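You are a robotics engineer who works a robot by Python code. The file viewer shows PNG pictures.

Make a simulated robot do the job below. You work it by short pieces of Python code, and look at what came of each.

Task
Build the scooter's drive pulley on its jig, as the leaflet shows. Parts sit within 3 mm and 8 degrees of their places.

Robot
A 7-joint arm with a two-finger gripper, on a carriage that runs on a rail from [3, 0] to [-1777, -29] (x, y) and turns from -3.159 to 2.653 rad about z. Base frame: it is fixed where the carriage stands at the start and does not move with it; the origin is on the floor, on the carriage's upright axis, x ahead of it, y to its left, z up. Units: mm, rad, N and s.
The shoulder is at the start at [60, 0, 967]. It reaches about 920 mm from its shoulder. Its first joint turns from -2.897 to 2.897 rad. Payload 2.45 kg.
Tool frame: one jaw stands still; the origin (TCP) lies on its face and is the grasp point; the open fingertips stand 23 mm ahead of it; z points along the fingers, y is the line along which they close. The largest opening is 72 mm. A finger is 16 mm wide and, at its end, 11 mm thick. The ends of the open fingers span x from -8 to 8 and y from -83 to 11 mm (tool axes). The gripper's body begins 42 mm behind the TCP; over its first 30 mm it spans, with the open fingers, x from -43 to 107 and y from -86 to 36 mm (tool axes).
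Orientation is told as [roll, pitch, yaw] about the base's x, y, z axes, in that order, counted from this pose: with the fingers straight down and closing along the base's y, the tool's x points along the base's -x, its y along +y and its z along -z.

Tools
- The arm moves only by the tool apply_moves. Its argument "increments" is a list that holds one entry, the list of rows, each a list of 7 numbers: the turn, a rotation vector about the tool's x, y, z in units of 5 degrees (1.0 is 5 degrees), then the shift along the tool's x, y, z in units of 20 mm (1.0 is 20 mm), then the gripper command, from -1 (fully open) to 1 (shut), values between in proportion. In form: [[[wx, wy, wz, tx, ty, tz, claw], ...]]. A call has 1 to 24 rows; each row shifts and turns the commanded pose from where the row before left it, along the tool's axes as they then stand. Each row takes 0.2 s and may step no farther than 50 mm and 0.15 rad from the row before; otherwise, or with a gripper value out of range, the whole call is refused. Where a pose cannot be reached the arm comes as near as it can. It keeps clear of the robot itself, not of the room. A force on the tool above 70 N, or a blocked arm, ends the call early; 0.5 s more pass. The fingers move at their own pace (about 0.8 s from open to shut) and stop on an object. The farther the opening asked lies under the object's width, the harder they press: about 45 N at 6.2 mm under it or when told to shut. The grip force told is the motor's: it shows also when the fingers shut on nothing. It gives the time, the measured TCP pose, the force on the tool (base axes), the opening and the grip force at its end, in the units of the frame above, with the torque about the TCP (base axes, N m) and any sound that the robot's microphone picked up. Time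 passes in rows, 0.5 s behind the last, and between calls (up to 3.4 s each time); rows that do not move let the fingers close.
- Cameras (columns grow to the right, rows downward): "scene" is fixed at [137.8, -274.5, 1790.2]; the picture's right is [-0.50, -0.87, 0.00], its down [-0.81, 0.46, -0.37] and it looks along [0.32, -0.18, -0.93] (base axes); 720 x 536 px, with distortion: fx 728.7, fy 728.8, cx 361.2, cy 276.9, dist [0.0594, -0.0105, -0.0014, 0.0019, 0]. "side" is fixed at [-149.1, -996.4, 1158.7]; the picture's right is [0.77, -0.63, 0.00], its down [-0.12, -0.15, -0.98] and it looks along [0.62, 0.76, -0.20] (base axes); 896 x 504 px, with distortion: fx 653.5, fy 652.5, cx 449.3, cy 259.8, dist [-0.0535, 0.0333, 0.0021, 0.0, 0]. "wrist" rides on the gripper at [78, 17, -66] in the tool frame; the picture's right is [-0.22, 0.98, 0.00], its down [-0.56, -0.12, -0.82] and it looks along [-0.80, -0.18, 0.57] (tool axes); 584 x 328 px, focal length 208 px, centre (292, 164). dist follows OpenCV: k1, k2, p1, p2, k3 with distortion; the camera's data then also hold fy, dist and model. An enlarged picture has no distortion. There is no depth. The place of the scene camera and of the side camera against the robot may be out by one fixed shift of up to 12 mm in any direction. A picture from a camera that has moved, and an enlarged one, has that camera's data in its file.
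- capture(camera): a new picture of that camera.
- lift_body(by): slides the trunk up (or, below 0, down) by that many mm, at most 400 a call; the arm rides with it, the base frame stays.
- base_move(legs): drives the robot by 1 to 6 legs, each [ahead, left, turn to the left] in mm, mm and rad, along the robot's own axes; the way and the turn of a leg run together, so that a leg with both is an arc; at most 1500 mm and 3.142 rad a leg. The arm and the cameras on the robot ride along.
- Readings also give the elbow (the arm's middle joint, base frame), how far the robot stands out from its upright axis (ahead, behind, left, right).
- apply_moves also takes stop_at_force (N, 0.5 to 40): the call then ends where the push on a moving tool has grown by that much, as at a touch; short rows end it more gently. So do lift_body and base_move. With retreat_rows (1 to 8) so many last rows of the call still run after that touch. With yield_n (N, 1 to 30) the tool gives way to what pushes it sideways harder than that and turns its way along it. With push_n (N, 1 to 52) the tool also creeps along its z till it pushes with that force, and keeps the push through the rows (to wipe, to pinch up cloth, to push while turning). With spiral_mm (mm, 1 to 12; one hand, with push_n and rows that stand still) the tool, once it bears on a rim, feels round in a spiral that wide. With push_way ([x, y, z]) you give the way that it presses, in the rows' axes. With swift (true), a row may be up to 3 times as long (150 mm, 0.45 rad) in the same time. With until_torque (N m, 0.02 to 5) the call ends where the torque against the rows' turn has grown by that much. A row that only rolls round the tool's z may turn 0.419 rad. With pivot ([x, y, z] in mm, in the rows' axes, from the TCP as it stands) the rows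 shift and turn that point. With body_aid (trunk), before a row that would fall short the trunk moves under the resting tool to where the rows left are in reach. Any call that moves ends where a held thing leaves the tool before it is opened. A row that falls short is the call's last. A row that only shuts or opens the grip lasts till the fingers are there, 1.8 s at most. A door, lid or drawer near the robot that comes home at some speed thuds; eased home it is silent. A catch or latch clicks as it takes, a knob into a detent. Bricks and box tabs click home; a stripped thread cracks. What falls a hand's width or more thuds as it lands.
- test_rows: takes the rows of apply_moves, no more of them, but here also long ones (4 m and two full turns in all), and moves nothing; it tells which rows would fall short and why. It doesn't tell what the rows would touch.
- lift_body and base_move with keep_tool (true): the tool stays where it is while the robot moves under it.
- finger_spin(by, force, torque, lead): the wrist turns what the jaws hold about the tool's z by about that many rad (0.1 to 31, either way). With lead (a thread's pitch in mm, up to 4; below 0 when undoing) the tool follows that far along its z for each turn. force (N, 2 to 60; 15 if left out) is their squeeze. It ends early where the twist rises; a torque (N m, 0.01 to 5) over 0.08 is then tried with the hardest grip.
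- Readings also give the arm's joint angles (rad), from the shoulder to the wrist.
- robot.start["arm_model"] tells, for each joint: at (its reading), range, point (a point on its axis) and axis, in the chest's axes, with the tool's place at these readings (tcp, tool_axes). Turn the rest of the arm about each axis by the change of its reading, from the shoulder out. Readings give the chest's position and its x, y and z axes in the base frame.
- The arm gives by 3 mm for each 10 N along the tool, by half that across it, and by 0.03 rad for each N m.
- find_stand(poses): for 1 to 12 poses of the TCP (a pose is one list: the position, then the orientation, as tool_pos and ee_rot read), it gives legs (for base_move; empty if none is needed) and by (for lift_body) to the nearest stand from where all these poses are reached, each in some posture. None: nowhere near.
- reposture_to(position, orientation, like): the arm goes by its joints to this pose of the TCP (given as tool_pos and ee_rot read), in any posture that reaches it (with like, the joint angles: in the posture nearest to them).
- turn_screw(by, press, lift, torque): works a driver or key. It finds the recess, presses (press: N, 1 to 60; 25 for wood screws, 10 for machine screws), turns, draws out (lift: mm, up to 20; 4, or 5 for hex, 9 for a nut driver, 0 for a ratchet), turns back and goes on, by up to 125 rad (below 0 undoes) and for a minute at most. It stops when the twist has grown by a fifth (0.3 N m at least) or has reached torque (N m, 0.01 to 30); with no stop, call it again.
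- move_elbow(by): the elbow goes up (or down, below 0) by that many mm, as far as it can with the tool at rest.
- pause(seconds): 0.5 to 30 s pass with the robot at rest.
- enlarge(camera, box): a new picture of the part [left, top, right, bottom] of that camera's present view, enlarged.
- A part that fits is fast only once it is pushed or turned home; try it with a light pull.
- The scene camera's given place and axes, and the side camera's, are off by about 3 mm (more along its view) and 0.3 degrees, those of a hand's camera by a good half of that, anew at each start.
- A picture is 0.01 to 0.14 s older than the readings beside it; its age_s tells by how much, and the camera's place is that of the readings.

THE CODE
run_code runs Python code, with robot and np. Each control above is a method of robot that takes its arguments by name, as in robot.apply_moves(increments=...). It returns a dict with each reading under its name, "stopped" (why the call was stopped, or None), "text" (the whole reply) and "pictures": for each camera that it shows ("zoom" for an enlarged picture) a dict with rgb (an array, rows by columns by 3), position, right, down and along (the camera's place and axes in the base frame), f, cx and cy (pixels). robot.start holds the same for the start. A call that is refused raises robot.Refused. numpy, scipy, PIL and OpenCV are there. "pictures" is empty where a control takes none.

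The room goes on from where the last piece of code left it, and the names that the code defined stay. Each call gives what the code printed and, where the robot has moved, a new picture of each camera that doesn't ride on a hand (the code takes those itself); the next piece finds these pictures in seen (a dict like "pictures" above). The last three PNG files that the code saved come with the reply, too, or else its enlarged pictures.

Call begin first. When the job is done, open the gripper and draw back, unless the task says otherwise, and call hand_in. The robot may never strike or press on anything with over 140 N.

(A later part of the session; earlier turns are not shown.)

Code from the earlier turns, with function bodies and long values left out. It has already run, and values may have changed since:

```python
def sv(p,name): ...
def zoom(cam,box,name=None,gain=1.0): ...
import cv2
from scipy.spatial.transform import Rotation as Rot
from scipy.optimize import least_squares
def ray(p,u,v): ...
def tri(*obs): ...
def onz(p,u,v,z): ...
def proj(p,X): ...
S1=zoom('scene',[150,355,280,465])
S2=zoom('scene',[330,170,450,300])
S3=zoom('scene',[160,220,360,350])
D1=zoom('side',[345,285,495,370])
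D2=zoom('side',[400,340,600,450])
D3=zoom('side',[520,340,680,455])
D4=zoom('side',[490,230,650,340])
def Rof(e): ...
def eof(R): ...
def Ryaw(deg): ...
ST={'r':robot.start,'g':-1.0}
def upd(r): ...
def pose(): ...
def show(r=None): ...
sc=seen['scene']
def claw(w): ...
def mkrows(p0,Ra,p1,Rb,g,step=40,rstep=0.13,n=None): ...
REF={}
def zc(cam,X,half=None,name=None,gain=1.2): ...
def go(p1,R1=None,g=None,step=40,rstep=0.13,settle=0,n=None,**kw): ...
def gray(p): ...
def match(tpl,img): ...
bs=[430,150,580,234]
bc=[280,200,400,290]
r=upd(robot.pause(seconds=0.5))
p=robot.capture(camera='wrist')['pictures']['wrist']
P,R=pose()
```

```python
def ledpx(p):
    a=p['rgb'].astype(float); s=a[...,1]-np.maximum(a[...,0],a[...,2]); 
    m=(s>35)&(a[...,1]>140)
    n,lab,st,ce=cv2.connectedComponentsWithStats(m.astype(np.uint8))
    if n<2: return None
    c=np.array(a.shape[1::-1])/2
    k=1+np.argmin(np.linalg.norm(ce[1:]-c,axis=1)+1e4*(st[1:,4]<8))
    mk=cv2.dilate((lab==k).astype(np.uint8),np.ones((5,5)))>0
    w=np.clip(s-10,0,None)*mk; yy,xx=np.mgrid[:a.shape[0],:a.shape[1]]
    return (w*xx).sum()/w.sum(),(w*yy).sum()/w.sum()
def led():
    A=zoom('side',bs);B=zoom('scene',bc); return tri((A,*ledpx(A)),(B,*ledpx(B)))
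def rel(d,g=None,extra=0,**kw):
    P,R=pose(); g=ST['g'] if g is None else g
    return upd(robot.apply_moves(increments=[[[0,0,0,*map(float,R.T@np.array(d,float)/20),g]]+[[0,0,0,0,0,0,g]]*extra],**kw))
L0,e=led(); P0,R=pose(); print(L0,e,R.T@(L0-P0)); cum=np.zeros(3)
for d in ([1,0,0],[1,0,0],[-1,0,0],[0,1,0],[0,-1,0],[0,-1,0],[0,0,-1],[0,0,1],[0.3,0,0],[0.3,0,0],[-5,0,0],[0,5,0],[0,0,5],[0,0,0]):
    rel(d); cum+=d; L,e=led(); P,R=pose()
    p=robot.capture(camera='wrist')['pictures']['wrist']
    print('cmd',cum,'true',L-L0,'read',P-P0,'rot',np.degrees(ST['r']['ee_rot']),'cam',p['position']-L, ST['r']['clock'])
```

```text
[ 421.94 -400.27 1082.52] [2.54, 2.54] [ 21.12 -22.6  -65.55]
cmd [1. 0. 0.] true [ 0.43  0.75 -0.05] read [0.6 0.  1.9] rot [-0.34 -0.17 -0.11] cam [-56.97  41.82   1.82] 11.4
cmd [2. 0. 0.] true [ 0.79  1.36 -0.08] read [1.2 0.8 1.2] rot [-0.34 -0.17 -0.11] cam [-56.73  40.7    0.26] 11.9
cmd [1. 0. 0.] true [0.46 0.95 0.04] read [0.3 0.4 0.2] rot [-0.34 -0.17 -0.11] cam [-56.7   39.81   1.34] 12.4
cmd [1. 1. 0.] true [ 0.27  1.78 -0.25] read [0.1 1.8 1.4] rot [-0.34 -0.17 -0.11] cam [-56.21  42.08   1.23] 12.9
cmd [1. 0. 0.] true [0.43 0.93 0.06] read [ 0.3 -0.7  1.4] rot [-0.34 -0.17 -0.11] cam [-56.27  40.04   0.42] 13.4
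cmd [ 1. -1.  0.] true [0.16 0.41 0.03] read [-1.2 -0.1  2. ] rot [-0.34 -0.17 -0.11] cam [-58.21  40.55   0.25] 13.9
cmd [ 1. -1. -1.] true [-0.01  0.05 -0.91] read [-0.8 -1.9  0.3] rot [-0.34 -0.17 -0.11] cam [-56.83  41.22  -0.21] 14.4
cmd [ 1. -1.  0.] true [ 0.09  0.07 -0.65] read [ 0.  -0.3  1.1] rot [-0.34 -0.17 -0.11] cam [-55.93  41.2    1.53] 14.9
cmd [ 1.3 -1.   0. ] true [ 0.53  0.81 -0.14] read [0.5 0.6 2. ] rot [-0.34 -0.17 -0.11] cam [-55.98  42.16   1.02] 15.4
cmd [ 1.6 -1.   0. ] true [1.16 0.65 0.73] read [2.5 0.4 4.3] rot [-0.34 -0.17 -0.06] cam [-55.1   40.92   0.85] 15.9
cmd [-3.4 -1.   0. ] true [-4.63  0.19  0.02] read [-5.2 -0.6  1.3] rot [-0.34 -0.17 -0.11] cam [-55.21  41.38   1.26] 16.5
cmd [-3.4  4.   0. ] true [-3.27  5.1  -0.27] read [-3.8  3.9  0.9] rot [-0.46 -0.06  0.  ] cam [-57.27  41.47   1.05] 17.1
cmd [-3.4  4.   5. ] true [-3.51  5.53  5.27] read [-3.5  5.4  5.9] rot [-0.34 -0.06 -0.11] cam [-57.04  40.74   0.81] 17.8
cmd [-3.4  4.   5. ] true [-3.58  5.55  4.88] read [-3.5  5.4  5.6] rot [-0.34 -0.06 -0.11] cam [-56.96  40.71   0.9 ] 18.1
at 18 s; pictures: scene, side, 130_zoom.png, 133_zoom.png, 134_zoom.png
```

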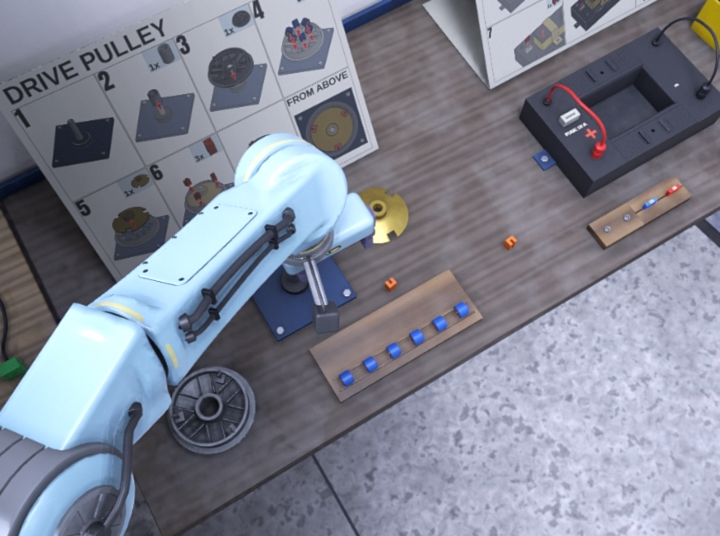

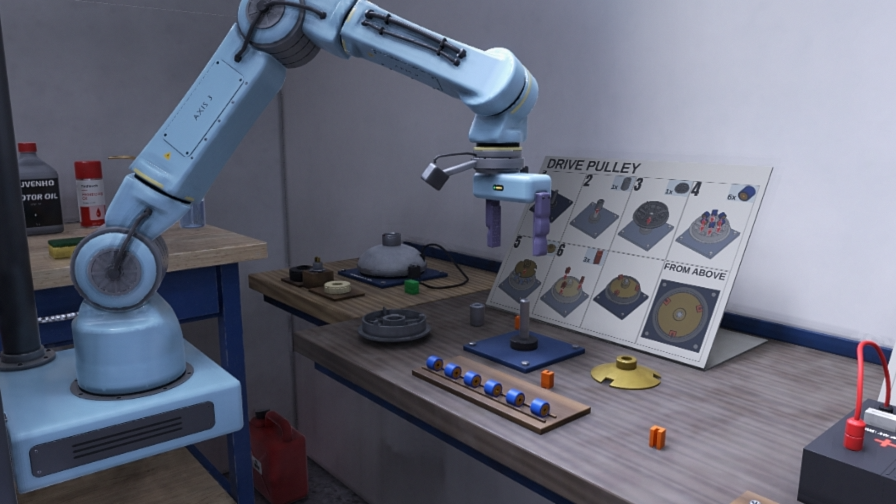

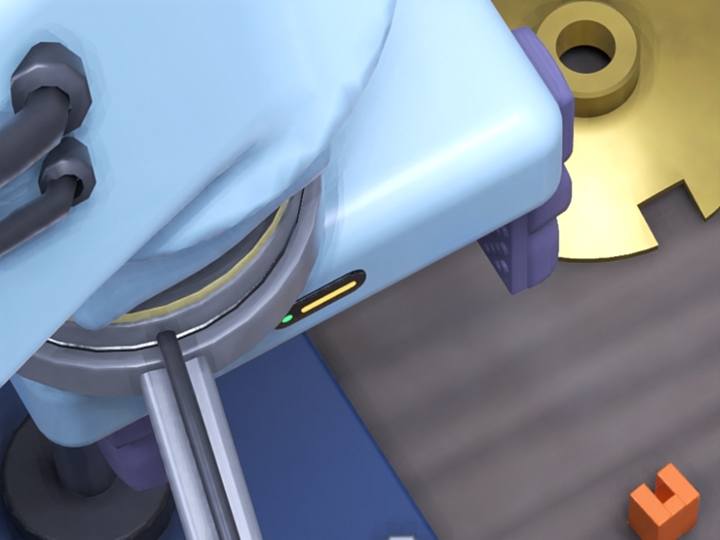

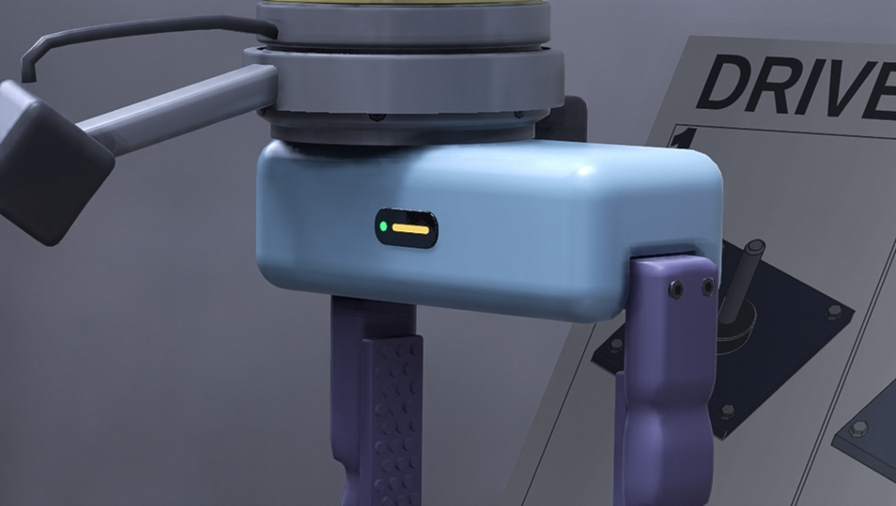

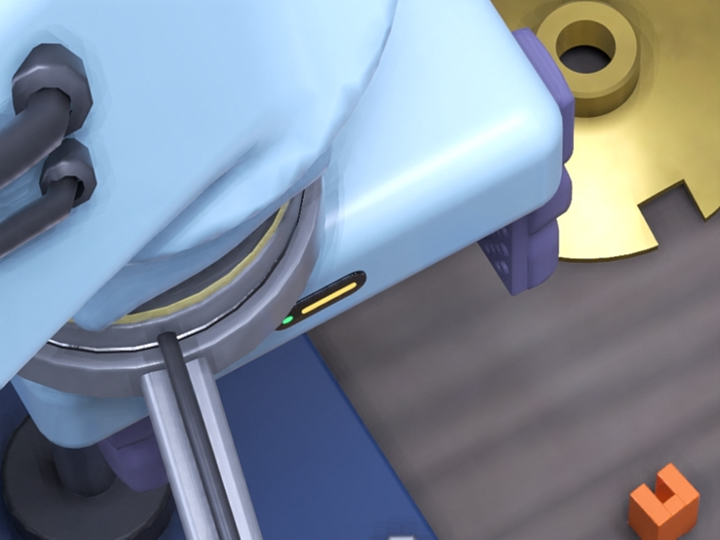

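```python
P,R=pose()
ST['P']=P+np.array([0,-0.8,-0.3]); ST['R']=R.copy()
LOG=[]
def send(rows,**kw):
    r=None
    while rows:
        chunk=rows[:24]; rows=rows[24:]
        r=upd(robot.apply_moves(increments=[chunk],**kw))
        for w in chunk:
            ST['P']=ST['P']+ST['R']@(np.array(w[3:6])*20); ST['R']=ST['R']@Rot.from_rotvec(np.radians(5)*np.array(w[:3])).as_matrix()
        ST['g']=chunk[-1][6]
        if r['stopped'] or any(k in kw for k in ('push_n','yield_n')):
            ST['P'],ST['R']=pose()
            if r['stopped']: print('STOP:',r['stopped']); break
        for k in r:
            if 'sound' in k or 'hear' in k: print('SOUND',r[k])
    P,R=pose(); LOG.append((P-ST['P'],Rot.from_matrix(R@ST['R'].T).as_rotvec()))
    return r
def go(p1=None,R1=None,g=None,step=40,rstep=0.13,settle=1,n=None,**kw):
    if p1 is None: p1=ST['P']
    if R1 is None: R1=ST['R']
    if np.isscalar(R1): R1=Ryaw(R1)
    if g is None: g=ST['g']
    return send(mkrows(ST['P'],ST['R'],p1,R1,g,step,rstep,n)+[[0,0,0,0,0,0,g]]*settle,**kw)
def rel(d,**kw): return go(ST['P']+np.array(d,float),**kw)
def wcap(name=None,gain=1.2):
    p=robot.capture(camera='wrist')['pictures']['wrist']
    if name: sv(np.clip(p['rgb']*gain,0,255).astype(np.uint8),name)
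    return p
def wz(X,mag=6,name=None,gain=1.2,base=None):
    base=base or wcap()
    u,v=proj(base,X)[0]; hw=292/mag; hh=164/mag
    if not(0<u<584 and 0<v<328): return None
    u=np.clip(u,hw,584-hw); v=np.clip(v,hh,328-hh)
    return zoom('wrist',[round(u-hw),round(v-hh),round(u+hw),round(v+hh)],name,gain)
JIG=np.array([497.6,-375.9,0])
BOLT=np.array([[444.7,-325.2,856],[446.7,-429,856],[550.7,-426.6,856],[548.7,-322.8,856]])
SL=np.array([[427,-486,855],[576.4,-295.3,855],[401.8,-666.6,855.]])
LEDT=np.array([21.1,-22.6,-64.5])
CAL=[]
def collect():
    r=ST['r']; P,R=pose(); w=wcap()
    rec=dict(P=P,R=R,q=np.array(r['joint angles']),cmdP=ST['P'].copy(),cmdR=ST['R'].copy(),w=w,chest=np.array(r['chest position']))
    rec['wz']=[wz(X,base=w) for X in list(BOLT)+list(SL)]
    L=P+R@LEDT
    rec['led']={c:zc(c,L) for c in ('scene','side')}
    CAL.append(rec)
def mosaic(ims,cols=3,scale=1.0,name='m.png'):
    ims=[(i['rgb'] if isinstance(i,dict) else i) for i in ims if i is not None]
    ims=[cv2.resize(i,None,fx=scale,fy=scale,interpolation=cv2.INTER_AREA) for i in ims]
    h=max(i.shape[0] for i in ims); w=max(i.shape[1] for i in ims); rows=-(-len(ims)//cols)
    M=np.zeros((rows*h,cols*w,3),np.uint8)
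    for k,i in enumerate(ims): M[(k//cols)*h:(k//cols)*h+i.shape[0],(k%cols)*w:(k%cols)*w+i.shape[1]]=i
    sv(M,name)
for yaw,off,z in [(0,(50,30),1000),(30,(55,35),990),(60,(50,30),1010),(90,(50,35),990),(20,(90,20),980),(-20,(60,-40),1000),(-45,(50,30),990),(-90,(50,35),1000),(-130,(40,35),1010)]:
    R=Ryaw(yaw); T=JIG+R@np.array([*off,0]); T[2]=z
    go(T,R,settle=2); collect(); print(yaw,LOG[-1][0],np.degrees(LOG[-1][1]),ST['r']['joint angles'])
mosaic([c['w'] for c in CAL],3,0.8,'a.png')
mosaic([c['led']['side'] for c in CAL],3,0.5,'b.png')
mosaic([c['led']['scene'] for c in CAL],3,0.5,'c.png')
```

```text
0 [-1.8 -0.2 -0.1] [-0.34 -0.06 -0.11] [0.325, 0.532, -0.597, 1.627, -0.026, 1.269, -1.361]
30 [0.53 0.39 1.6 ] [-0.18 -0.04  0.08] [0.473, 0.538, -0.464, 1.606, -0.079, 1.248, -1.88]
60 [-1.12  0.    2.1 ] [-0.02  0.08  0.16] [0.613, 0.572, -0.312, 1.436, -0.209, 1.372, -2.388]
90 [-1.3 -0.7  0.5] [0.29 0.11 0.07] [0.724, 0.649, -0.159, 1.34, -0.283, 1.375, -2.855]
20 [-1.39 -0.81  1.4 ] [-0.06 -0.33  0.22] [0.489, 0.538, -0.518, 1.655, -0.026, 1.206, -1.789]
-20 [-1.04  0.67  0.6 ] [-0.09 -0.09  0.  ] [0.377, 0.602, -0.693, 1.543, 0.028, 1.351, -1.187]
-45 [-1.46 -0.97  1.3 ] [-0.08 -0.16  0.19] [0.113, 0.639, -0.84, 1.595, 0.134, 1.34, -0.67]
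-90 [-1.2  1.   0.7] [-0.17  0.06  0.22] [0.047, 0.812, -1.038, 1.391, 0.229, 1.583, -0.009]
-130 [-3.12 -2.34  1.9 ] [-0.09  0.07 -0.  ] [0.134, 0.965, -1.196, 1.176, 0.295, 1.827, 0.524]
at 33 s; pictures: scene, side, a.png, b.png, c.png
```

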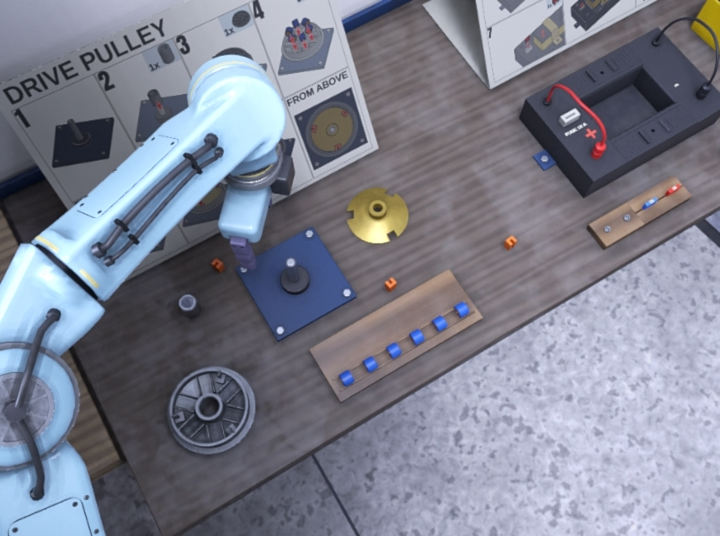

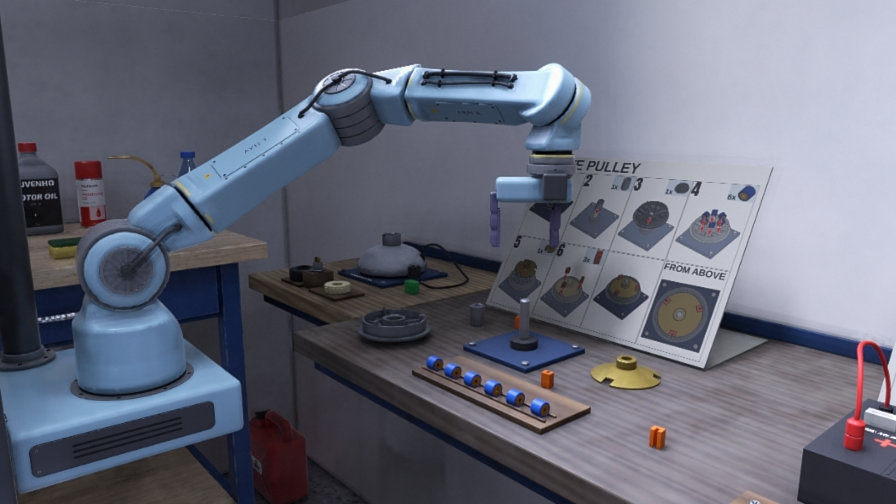

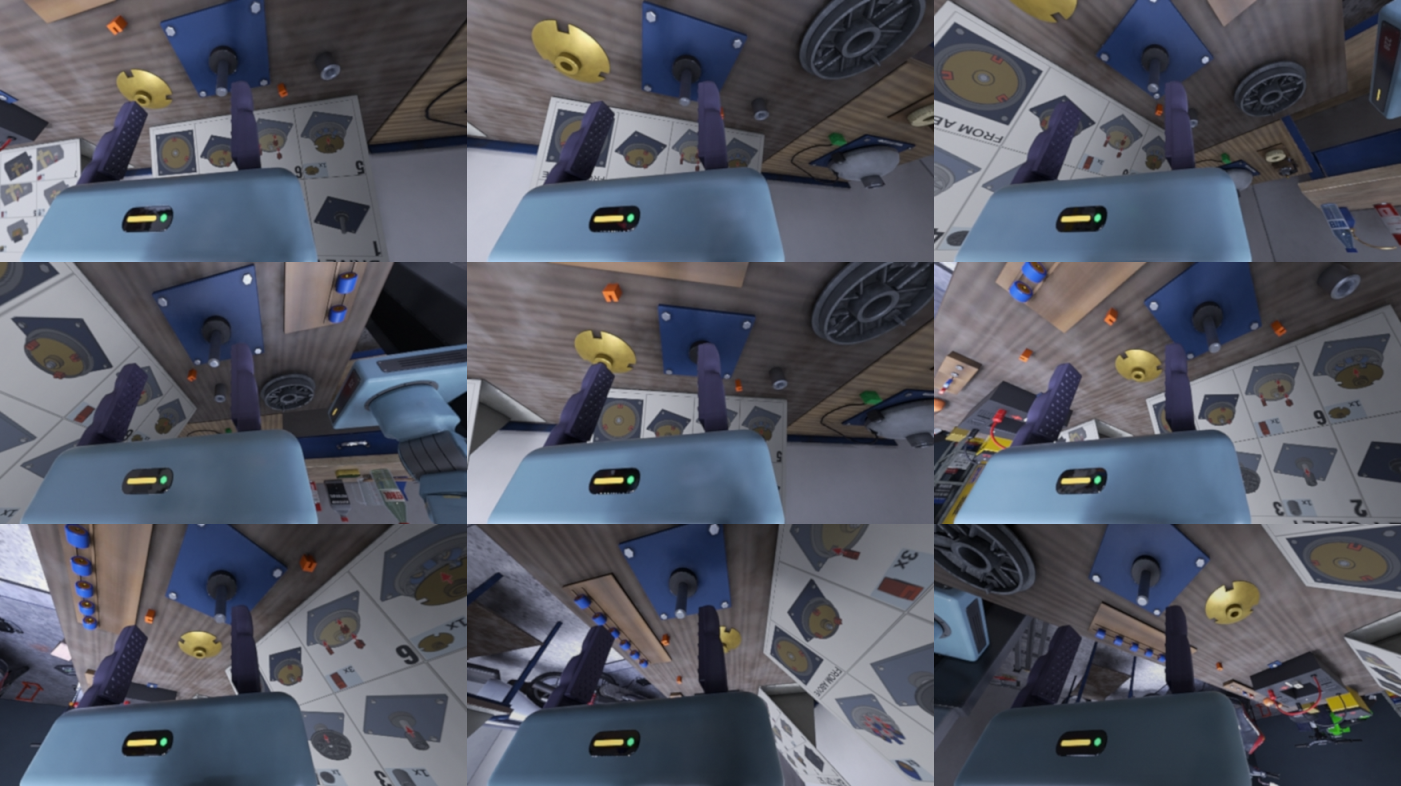

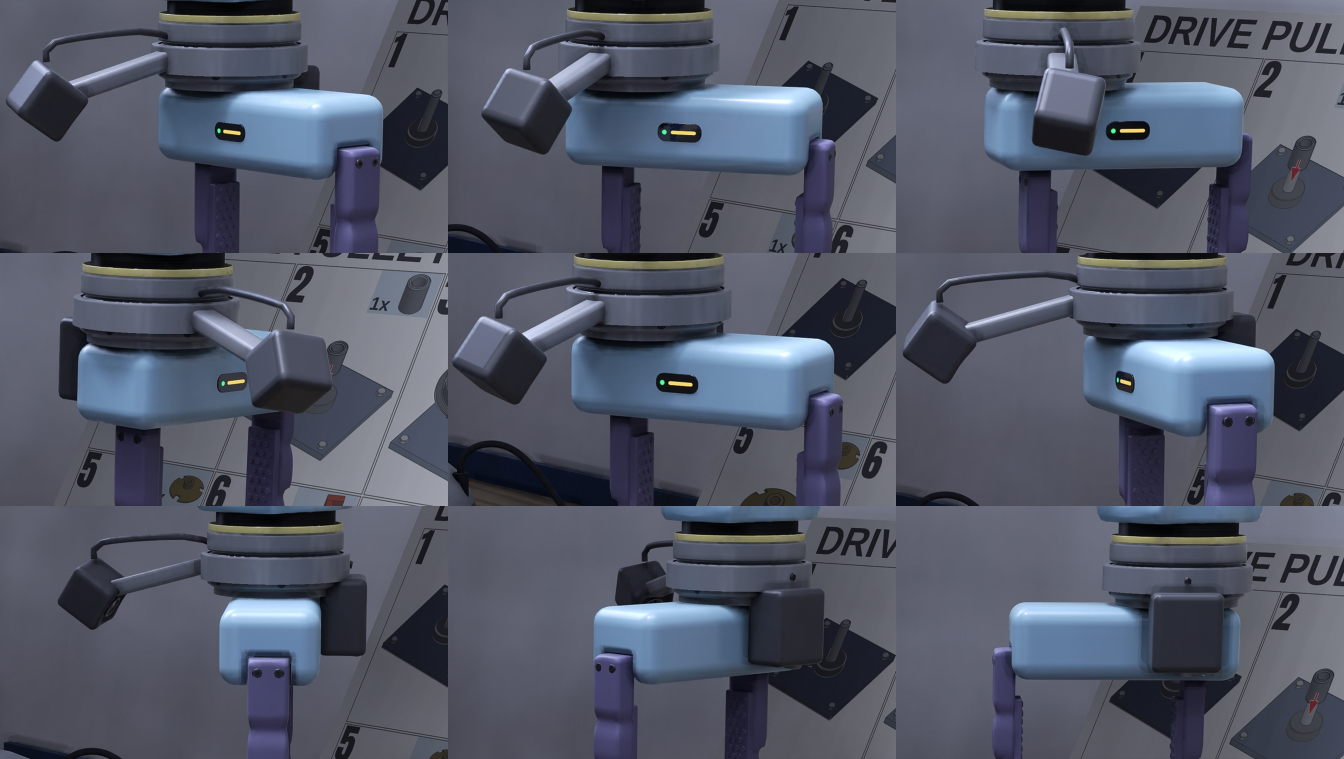

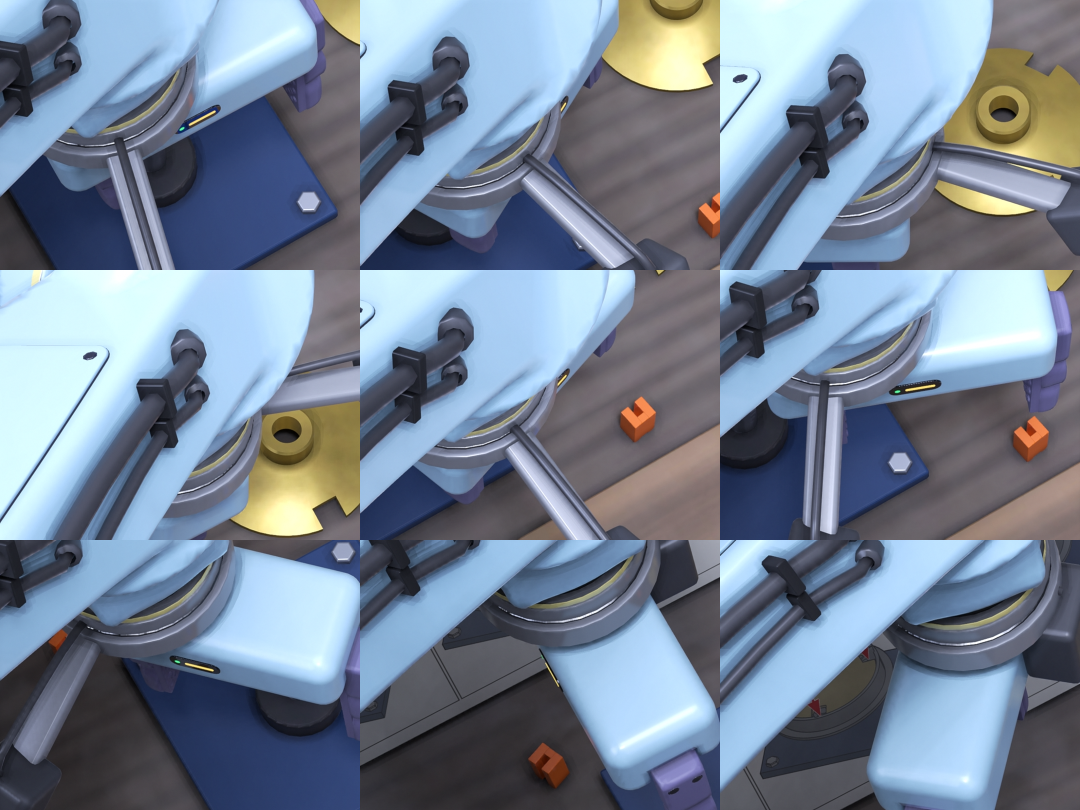

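```python
def blob(p,X,kind,rad_mm=7,search=7):
    a=cv2.GaussianBlur(p['rgb'].astype(np.float32),(0,0),0.8); u,v=proj(p,X)[0]
    z=(np.array(X)-p['position'])@p['along']; s=p['f']/z
    if kind=='bolt':
        ratio=a[...,0]/(a[...,2]+1); m=(ratio>0.62)
    else:
        m=(a[...,0]>1.7*a[...,1])&(a[...,0]>2.0*a[...,2])&(a[...,0]>40) | ((a[...,0]>1.3*a[...,1])&(a[...,0]>1.9*a[...,2])&(a[...,0]>120))
    m=cv2.morphologyEx(m.astype(np.uint8),cv2.MORPH_OPEN,np.ones((3,3)))
    n,lab,st,ce=cv2.connectedComponentsWithStats(m)
    best=None
    for k in range(1,n):
        x,y,w,h,ar=st[k]
        if x==0 or y==0 or x+w>=a.shape[1] or y+h>=a.shape[0]: continue
        am=ar/s/s
        if kind=='bolt' and not 35<am<190: continue
        if kind!='bolt' and not 150<am<900: continue
        d=np.hypot(ce[k][0]-u,ce[k][1]-v)/s
        if d<search and (best is None or d<best[0]): best=(d,k)
    if best is None: return None
    pts=np.argwhere(lab==best[1])[:,::-1].astype(np.int32); hull=cv2.convexHull(pts); M=cv2.moments(hull)
    return M['m10']/M['m00'],M['m01']/M['m00'],hull
def crop(p,b,hw=60):
    im=np.clip(p['rgb']*1.3,0,255).astype(np.uint8).copy(); cv2.polylines(im,[b[2]],True,(0,255,0),1)
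    im=cv2.copyMakeBorder(im,hw,hw,hw,hw,0); u,v=int(b[0]),int(b[1]); return im[v:v+2*hw,u:u+2*hw].copy()
PTS=np.vstack([BOLT,SL]); OBS=[]; th=[]
for i,c in enumerate(CAL):
    for j,p in enumerate(c['wz']):
        if p is None: continue
        b=blob(p,PTS[j],'bolt' if j<4 else 'sl',search=12)
        if b: 
            OBS.append((i,j,p,b[0],b[1])); t=crop(p,b); cv2.putText(t,f'{i},{j}',(2,12),0,0.45,(255,255,0)); th.append(t)
FOBS=[]
for cam in ('scene','side'):
    for j in range(7):
        p=REF['jig'][cam] if j<4 else REF['s%d'%(j-3)][cam]
        if j<4: p=zc(cam,PTS[j])
        b=blob(p,PTS[j],'bolt' if j<4 else 'sl',search=8)
        if b: FOBS.append((cam,j,p,b[0],b[1])); t=crop(p,b); cv2.putText(t,f'{cam},{j}',(2,12),0,0.45,(255,255,0)); th.append(t)
mosaic(th,10,1,'a.png'); print(len(OBS),len(FOBS))
```

```text
34 8
at 33 s; pictures: a.png
```

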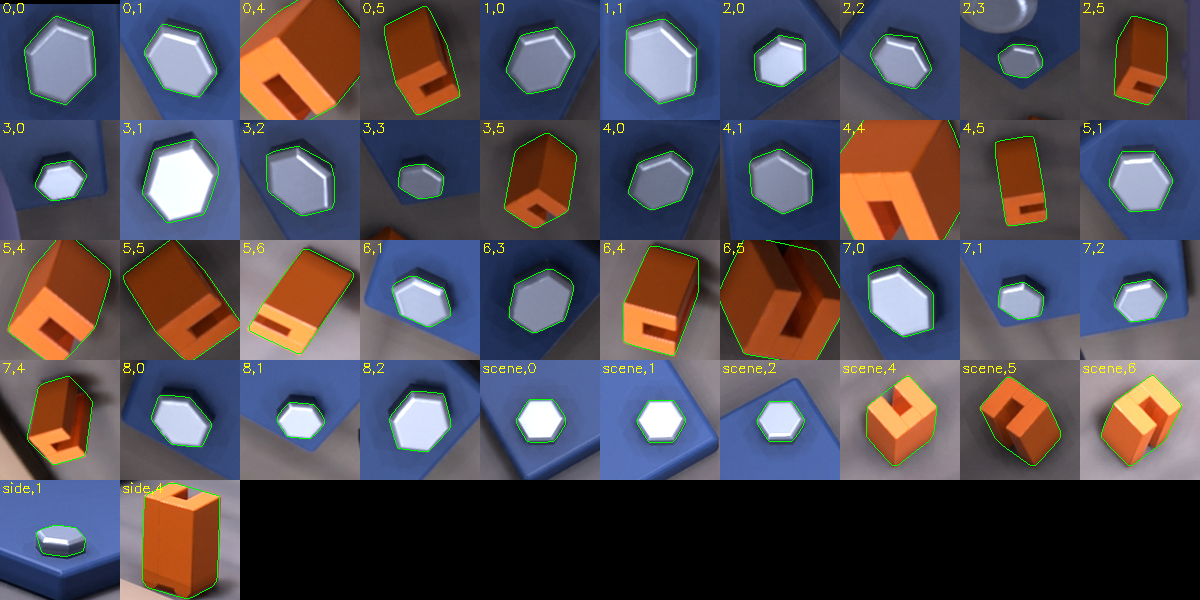

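```python
def RR(yaw,pitch=0,roll=0): return Rof(np.radians([roll,pitch,yaw]))
PULV=[]
PUL=np.array([394,-201,868.])
for T,R in [([470,-400,1020],RR(-40,0)),([450,-400,1000],RR(0,25)),([470,-440,990],RR(20,10,-20)),([430,-300,1000],RR(-30,15,15)),([350,-190,990],RR(0,30)),([345,-185,945],RR(0,0)),([365,-250,945],RR(70,0))]:
    go(T,R,settle=2); collect(); print(LOG[-1][0],np.degrees(LOG[-1][1]),ST['r']['joint angles'])
    PULV.append((len(CAL)-1,wz(PUL,2.2)))
mosaic([c['w'] for c in CAL[9:]],3,0.8,'a.png')
mosaic([v[1] for v in PULV[-3:]],2,1,'b.png')
```

```text
[-1.3 -1.2  3. ] [ 0.01 -0.16  0.29] [0.344, 0.686, -0.759, 1.356, 0.028, 1.524, -0.873]
[0.7 1.1 1.8] [0.05 0.04 0.15] [0.4, 0.792, -0.604, 1.206, -0.51, 1.843, -1.51]
[-0.2 -0.3  2. ] [0.13 0.14 0.08] [0.393, 0.639, -0.538, 1.489, -0.23, 0.963, -1.45]
[-2.4 -0.7  1.5] [-0.1  -0.19 -0.2 ] [0.354, 0.571, -0.607, 1.6, -0.073, 1.73, -1.058]
[-0.6  0.5  2.5] [-0.15 -0.09  0.03] [-0.01, 0.358, -0.586, 2.007, -0.534, 1.513, -0.986]
[-1.8 -0.8  1.8] [-0.11 -0.11  0.11] [0.103, 0.201, -0.532, 2.306, -0.037, 0.775, -0.96]
[-0.3 -0.9  1.2] [-0.03  0.25  0.19] [0.466, 0.293, -0.265, 2.131, -0.113, 0.853, -2.25]
at 48 s; pictures: scene, side, a.png, b.png
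```

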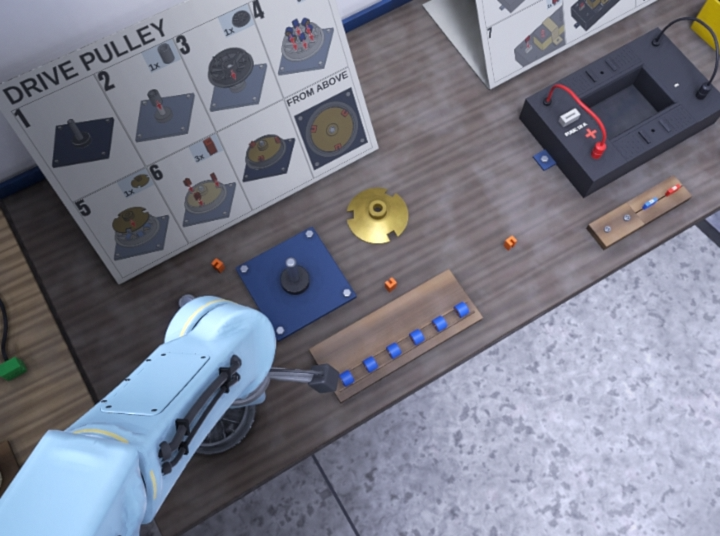

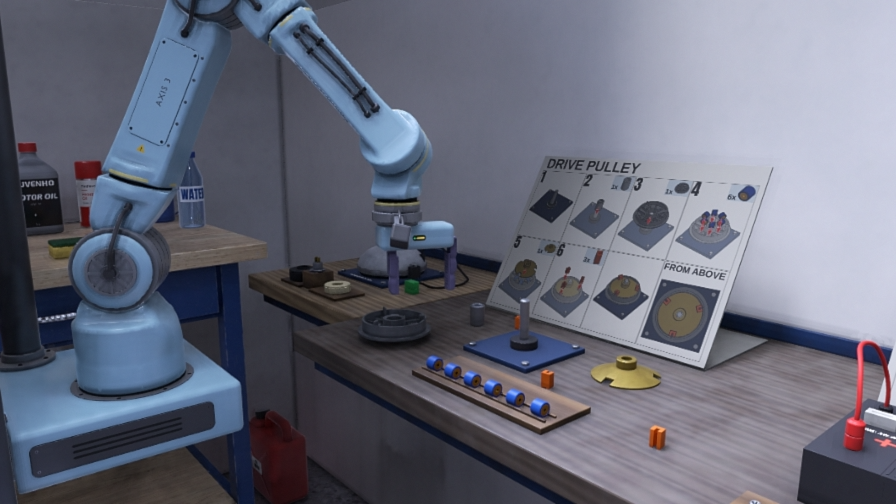

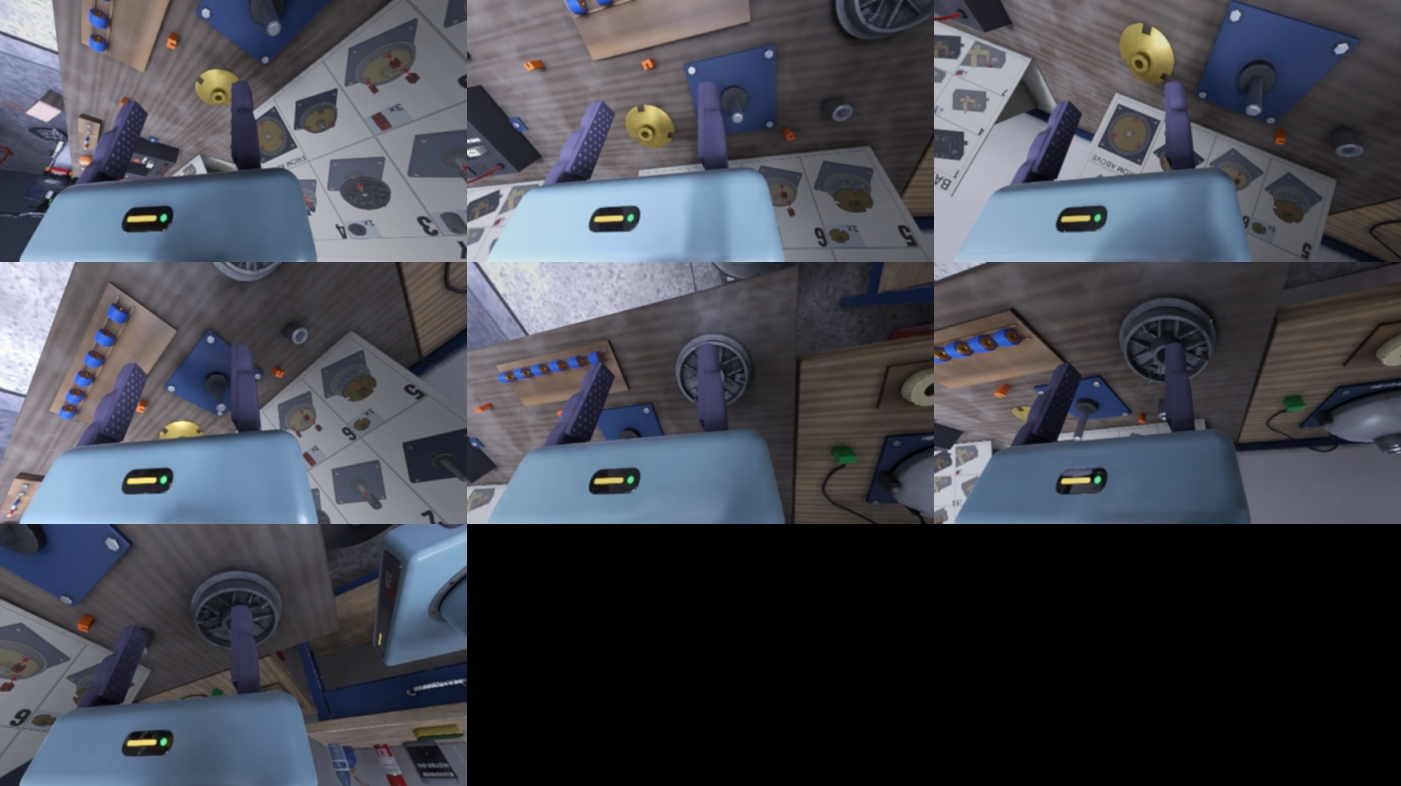

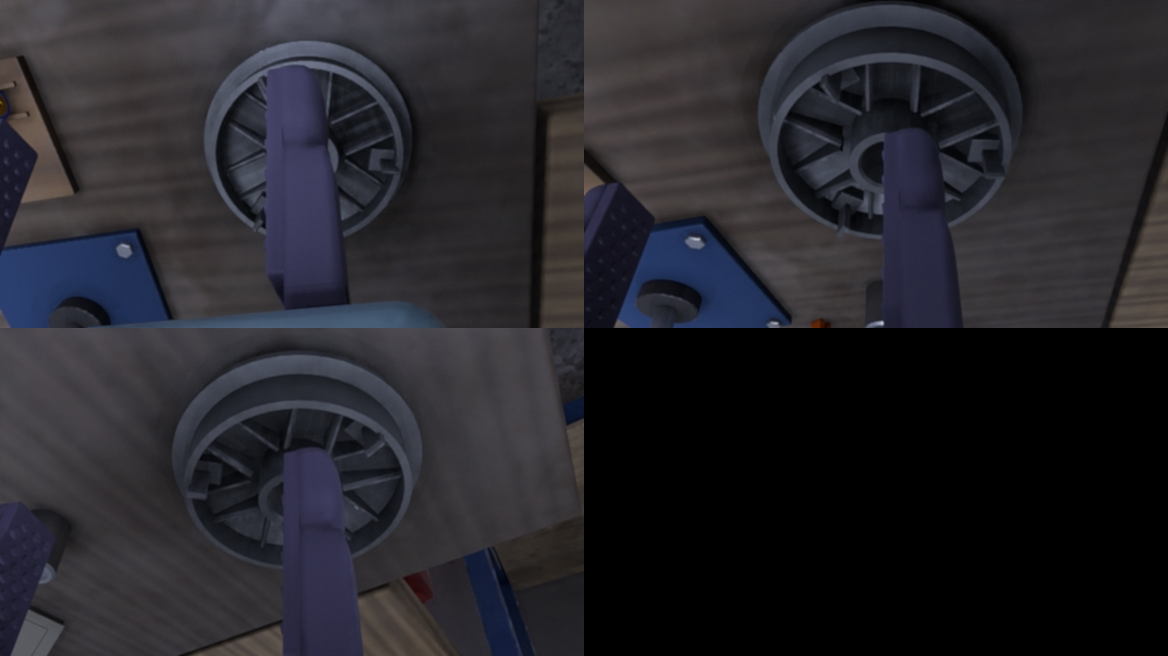

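```python
import inspect
def blob(p,X,kind,search=7):
    a=cv2.GaussianBlur(p['rgb'].astype(np.float32),(0,0),0.8); u,v=proj(p,X)[0]
    z=(np.array(X)-p['position'])@p['along']; s=p['f']/z
    if kind=='bolt':
        ratio=a[...,0]/(a[...,2]+1); m=(ratio>0.62)
    else:
        m=(a[...,0]>1.7*a[...,1])&(a[...,0]>2.0*a[...,2])&(a[...,0]>40) | ((a[...,0]>1.3*a[...,1])&(a[...,0]>1.9*a[...,2])&(a[...,0]>120))
    m=cv2.morphologyEx(m.astype(np.uint8),cv2.MORPH_OPEN,np.ones((3,3)))
    n,lab,st,ce=cv2.connectedComponentsWithStats(m)
    best=None
    for k in range(1,n):
        x,y,w,h,ar=st[k]
        if x==0 or y==0 or x+w>=a.shape[1] or y+h>=a.shape[0]: continue
        am=ar/s/s
        if kind=='bolt' and not 25<am<230: continue
        if kind!='bolt' and not 150<am<1100: continue
        d=np.hypot(ce[k][0]-u,ce[k][1]-v)/s
        if d<search and (best is None or d<best[0]): best=(d,k)
    if best is None: return None
    pts=np.argwhere(lab==best[1])[:,::-1].astype(np.int32); hull=cv2.convexHull(pts); M=cv2.moments(hull)
    return M['m10']/M['m00'],M['m01']/M['m00'],hull
OBS=[]; th=[]
for i,c in enumerate(CAL):
    for j,p in enumerate(c['wz']):
        if p is None: continue
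        b=blob(p,PTS[j],'bolt' if j<4 else 'sl',search=14)
        if b: 
            OBS.append((i,j,p,b[0],b[1])); t=crop(p,b); cv2.putText(t,f'{i},{j}',(2,12),0,0.45,(255,255,0)); th.append(t)
FOBS=[]
for cam in ('scene','side'):
    for j in range(7):
        p=zc(cam,PTS[j]) if j<4 else REF['s%d'%(j-3)][cam]
        b=blob(p,PTS[j],'bolt' if j<4 else 'sl',search=14)
        if b: FOBS.append((cam,j,p,b[0],b[1])); t=crop(p,b); cv2.putText(t,f'{cam},{j}',(2,12),0,0.45,(255,255,0)); th.append(t)
mosaic(th,11,1,'a.png'); print(len(OBS),len(FOBS))
LOBS=[]
for i,c in enumerate(CAL):
    for cam in ('scene','side'):
        p=c['led'][cam]; l=ledpx(p)
        if l is None: continue
        pr=proj(p,c['P']+c['R']@LEDT)[0]
        if np.hypot(*(pr-l))<50: LOBS.append((i,cam,p,*l))
print([(o[0],o[1]) for o in LOBS])
WLED=zoom('wrist',[156,245,253,300]); WLEDuv=ledpx(WLED); print(WLEDuv)
def axes(p):
    A=np.array([p['right'],p['down'],p['along']],float).T; U,_,Vt=np.linalg.svd(A); return U@Vt
Rw=Rot.from_matrix([c['R'].T@axes(c['w']) for c in CAL]).mean().as_matrix()
tw=np.array([c['R'].T@(c['w']['position']-c['P']) for c in CAL]); print(tw.mean(0),tw.std(0))
print([np.degrees(Rot.from_matrix(Rw.T@c['R'].T@axes(c['w'])).magnitude()).round(3) for c in CAL])
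```

```text
61 11
[(0, 'scene'), (0, 'side'), (1, 'side'), (2, 'side'), (3, 'side'), (4, 'side'), (5, 'scene'), (5, 'side'), (6, 'scene'), (7, 'scene'), (9, 'scene'), (9, 'side'), (10, 'scene'), (10, 'side'), (11, 'scene'), (11, 'side'), (12, 'scene'), (12, 'side'), (13, 'scene'), (13, 'side'), (14, 'scene'), (14, 'side'), (15, 'side')]
(np.float64(292.0428942352429), np.float64(162.60819613081392))
[ 77.57  18.24 -65.46] [1.05 1.19 0.76]
[np.float64(0.121), np.float64(0.243), np.float64(0.132), np.float64(0.1), np.float64(0.079), np.float64(0.173), np.float64(0.053), np.float64(0.093), np.float64(0.092), np.float64(0.109), np.float64(0.159), np.float64(0.14), np.float64(0.188), np.float64(0.084), np.float64(0.088), np.float64(0.062)]
at 48 s; pictures: a.png
```

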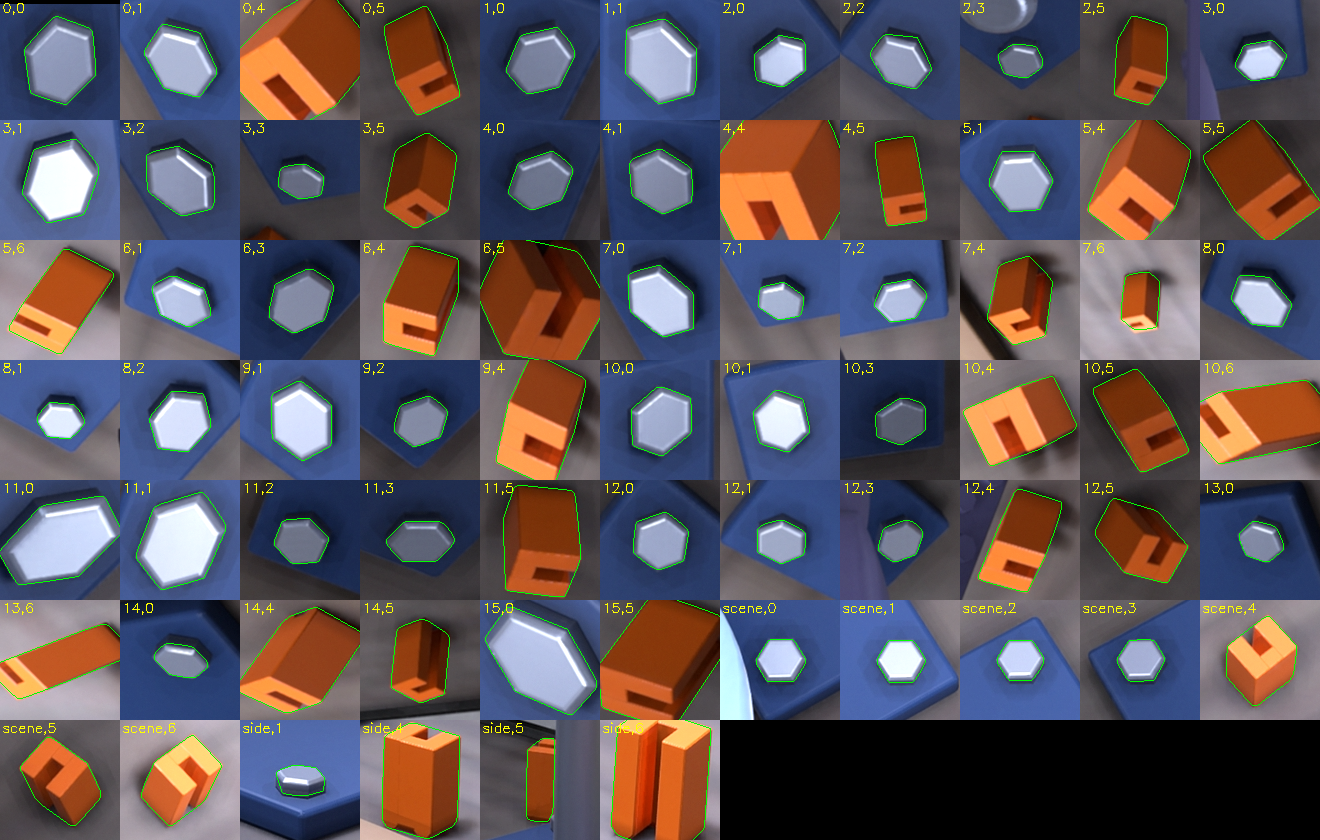

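```python
FOBS=[o for o in FOBS if not(o[0]=='side' and o[1]==5)]
FOBS+= [('side',0,D1,760,349.5),('side',2,D2,785,36)]
tw0=tw.mean(0); Rw0=Rw.copy()
F0={'scene':(np.array(S1['position']),axes(S1)),'side':(np.array(D1['position']),axes(D1))}
N=len(CAL)
def unpack(x):
    t=tw0+x[0:3]; Rc=Rw0@Rot.from_rotvec(x[3:6]/1000).as_matrix()
    F={}
    for k,c in enumerate(('scene','side')):
        y=x[6+6*k:12+6*k]; F[c]=(F0[c][0]+y[:3],Rot.from_rotvec(y[3:]/1000).as_matrix()@F0[c][1])
    pts=PTS+x[18:39].reshape(7,3); L=LEDT+x[39:42]
    ps=[(c['P']+x[42+6*i:45+6*i],Rot.from_rotvec(x[45+6*i:48+6*i]/1000).as_matrix()@c['R']) for i,c in enumerate(CAL)]
    return t,Rc,F,pts,L,ps
def pj(p,C,A,X):
    d=A.T@(X-C); return np.array([p['cx']+p['f']*d[0]/d[2],p['cy']+p['f']*d[1]/d[2]]),d[2]/p['f']
def res(x,verbose=False):
    t,Rc,F,pts,L,ps=unpack(x); r=[]; g={}
    def add(k,v,s): r.extend(np.ravel(v)/s); g.setdefault(k,[]).append(np.ravel(v))
    for i,j,p,u,v in OBS:
        P,R=ps[i]; q,s=pj(p,P+R@t,R@Rc,pts[j]); add('wb' if j<4 else 'ws',(q-[u,v])*s,0.12 if j<4 else 0.4)
    for cam,j,p,u,v in FOBS:
        q,s=pj(p,*F[cam],pts[j]); add(cam,(q-[u,v])*s,0.15 if j<4 else 0.3)
    for i,cam,p,u,v in LOBS:
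        P,R=ps[i]; q,s=pj(p,*F[cam],P+R@L); add('led'+cam,(q-[u,v])*s,0.15)
    q,s=pj(WLED,t,Rc,L); add('wled',(q-WLEDuv)*s,0.1)
    for i,c in enumerate(CAL):
        P,R=ps[i]
        add('P',P-c['P'],0.75); add('R',x[45+6*i:48+6*i],1.2)
        add('Pc',P+R@tw0-c['w']['position'],0.75); add('Rc',1000*Rot.from_matrix(R@Rw0@axes(c['w']).T).as_rotvec(),1.2)
    add('he',x[0:3],2); add('her',x[3:6],3)
    for k in range(2): add('fp',x[6+6*k:9+6*k],8); add('fr',x[9+6*k:12+6*k],5)
    add('fd',x[6:9]-x[12:15],4.5)
    if verbose:
        for k,v in g.items(): print(k,np.sqrt((np.array(v)**2).mean(0)))
    return np.array(r)
sol=least_squares(res,np.zeros(42+6*N),loss='soft_l1',f_scale=2)
res(sol.x,True); TW,RW,FC,PT,LEDc,PS=unpack(sol.x)
cov=np.linalg.inv(sol.jac.T@sol.jac); sd_=np.sqrt(np.diag(cov))
print('he',TW,sol.x[:6],sd_[:6]); print(sol.x[6:18],sd_[6:18]); print(PT,sd_[18:24]); print(LEDc)
for i,c in enumerate(CAL): print(i,PS[i][0]-c['cmdP'],PS[i][0]-c['P'],1000*Rot.from_matrix(PS[i][1]@c['cmdR'].T).as_rotvec())
```

```text
wb [0.06 0.05]
ws [0.15 0.15]
scene [0.07 0.09]
side [0.17 0.06]
ledscene [0.13 0.05]
ledside [0.06 0.04]
wled [0.04 0.09]
P [0.53 0.83 0.69]
R [1.09 0.78 0.7 ]
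Pc [0.71 0.77 0.49]
Rc [1.04 0.66 0.59]
he [0.08 0.23 1.28]
her [0.99 2.23 3.59]
fp [3.66 5.06 6.2 ]
fr [1.58 2.91 4.56]
fd [4.54 3.47 0.84]
he [ 77.65  18.01 -66.74] [ 0.08 -0.23 -1.28  0.99  2.23  3.59] [0.31 0.28 0.72 0.86 0.9  0.82]
[-5.14  6.49 -5.77  2.24 -2.79 -6.42 -0.6   3.02 -6.61  0.12 -3.02 -0.59] [0.78 0.74 1.35 0.69 0.63 1.14 1.48 1.29 1.35 0.98 1.09 1.4 ]
[[ 444.02 -320.25  850.77]
 [ 445.63 -424.24  850.71]
 [ 549.68 -422.63  850.65]
 [ 548.16 -318.53  850.67]
 [ 425.56 -481.74  850.62]
 [ 570.37 -289.81  850.63]
 [ 395.06 -658.23  850.37]] [0.21 0.23 0.83 0.22 0.24 0.84]
[ 22.68 -17.94 -58.61]
0 [-1.47 -0.33 -0.02] [ 0.33 -0.13  0.08] [-4.96 -1.8  -1.16]
1 [-0.02  0.22  1.15] [-0.55 -0.17 -0.45] [-0.76 -0.41  0.86]
2 [-1.3   0.64  1.71] [-0.18  0.63 -0.39] [-0.7   2.05  2.59]
3 [-0.45 -0.38  1.19] [0.85 0.32 0.69] [4.33 0.68 1.08]
4 [-1.23  0.51  1.26] [ 0.16  1.32 -0.14] [-0.7  -5.64  4.41]
5 [-0.53  0.14  1.53] [ 0.51 -0.53  0.93] [ 0.01 -1.26 -0.1 ]
6 [-1.95 -1.09  1.33] [-0.49 -0.12  0.03] [-3.31 -1.83  3.1 ]
7 [-2.23  1.41  0.97] [-1.03  0.41  0.27] [-3.58  1.36  2.32]
8 [-3.26 -0.42  1.06] [-0.14  1.93 -0.84] [-1.91  1.02 -0.65]
9 [-1.91 -0.08  2.  ] [-0.61  1.12 -1.  ] [-0.43 -2.34  4.99]
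10 [0.49 0.59 1.02] [-0.21 -0.51 -0.78] [0.17 2.29 3.72]
11 [0.74 0.29 2.56] [0.94 0.59 0.56] [1.31 1.23 1.16]
12 [-1.98  0.53  1.97] [0.42 1.23 0.47] [-0.13 -3.84 -3.15]
13 [-0.47  0.53  3.03] [0.13 0.03 0.53] [-2.88 -2.52  1.19]
14 [-1.46  0.02  0.9 ] [ 0.34  0.82 -0.9 ] [-1.54 -2.23  3.4 ]
15 [-0.14 -0.22  2.61] [0.16 0.68 1.41] [-0.94  4.78  3.16]
at 48 s; pictures: none, as the robot has not moved
```

```python
ST['P']=ST['P']+np.array([-1.1,0.15,1.5])
BOLT=PT[:4].copy(); JIG=np.array([*BOLT.mean(0)[:2],0]); LEDT=LEDc.copy(); SL=PT[4:].copy(); PTS=PT.copy()
def setcam(p,C,A):
    q=dict(p); q['position']=np.array(C); q['right'],q['down'],q['along']=A[:,0],A[:,1],A[:,2]; return q
def fx(p):
    cam='scene' if p['position'][2]>1500 else 'side'
    return setcam(p,*FC[cam])
def wx(p,P,R): return setcam(p,P+R@TW,R@RW)
S1,S2,S3,D1,D2,D3,D4=[fx(p) for p in (S1,S2,S3,D1,D2,D3,D4)]
for k in REF:
    for c in REF[k]: REF[k][c]=fx(REF[k][c])
print('shaft top',tri((S3,470,186),(D4,239,320)))
print('bush top',tri((S3,98,333),(D1,788,119)))
print('pulley hub',tri((S1,330,253),(D1,295,193)))
print('plate hub',tri((S2,309,157),(D3,562,80)))
print('slider',tri((S2,363,464),(D3,217,139)))
print('board corner',tri((S2,605,412),(D3,404,295)))
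def circ(c,r,z,a0=0,a1=360,n=90):
    a=np.radians(np.linspace(a0,a1,n)); return np.stack([c[0]+r*np.cos(a),c[1]+r*np.sin(a),np.full(n,float(z))],-1)
def draw(p,curves,name=None,gain=1.4,up=1,box=None,dots=False,gamma=None):
    im=p['rgb'].astype(float)*gain
    if gamma: im=255*(np.clip(im,0,255)/255)**gamma
    im=np.clip(im,0,255).astype(np.uint8); o=np.zeros(2)
    if box is not None: im=im[box[1]:box[3],box[0]:box[2]]; o=np.array(box[:2])
    im=cv2.resize(im,None,fx=up,fy=up,interpolation=cv2.INTER_CUBIC) if up!=1 else im.copy()
    cols=[(255,40,40),(0,255,0),(255,255,0),(0,255,255),(255,0,255),(255,150,0)]
    for k,cv in enumerate(curves):
        q=(proj(p,cv)-o+0.5)*up-0.5; q=np.clip(q,-5000,5000)
        if dots or len(q)==1:
            for u,v in q: cv2.circle(im,(int(round(u*16)),int(round(v*16))),16,cols[k%6],-1,cv2.LINE_AA,4)
        else: cv2.polylines(im,[np.round(q*16).astype(np.int32)],False,cols[k%6],1,cv2.LINE_AA,4)
    if name: sv(im,name)
    return im
draw(REF['pulley']['scene'],[],'a.png',1.7,2,box=[100,20,640,530])
draw(REF['pulley']['side'],[],'b.png',2,2.5,box=[200,120,700,400])
```

```text
shaft top (array([ 496.58, -371.44,  918.12]), [0.12, 0.12])
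bush top (array([ 532.43, -230.99,  874.36]), [0.08, 0.08])
pulley hub (array([ 394.3 , -195.15,  870.54]), [0.24, 0.24])
plate hub (array([ 529.48, -522.64,  865.98]), [0.11, 0.11])
slider (array([ 425.96, -481.73,  860.54]), [0.3, 0.3])
board corner (array([ 405.71, -564.49,  847.57]), [0.22, 0.22])
at 48 s; pictures: a.png, b.png
```

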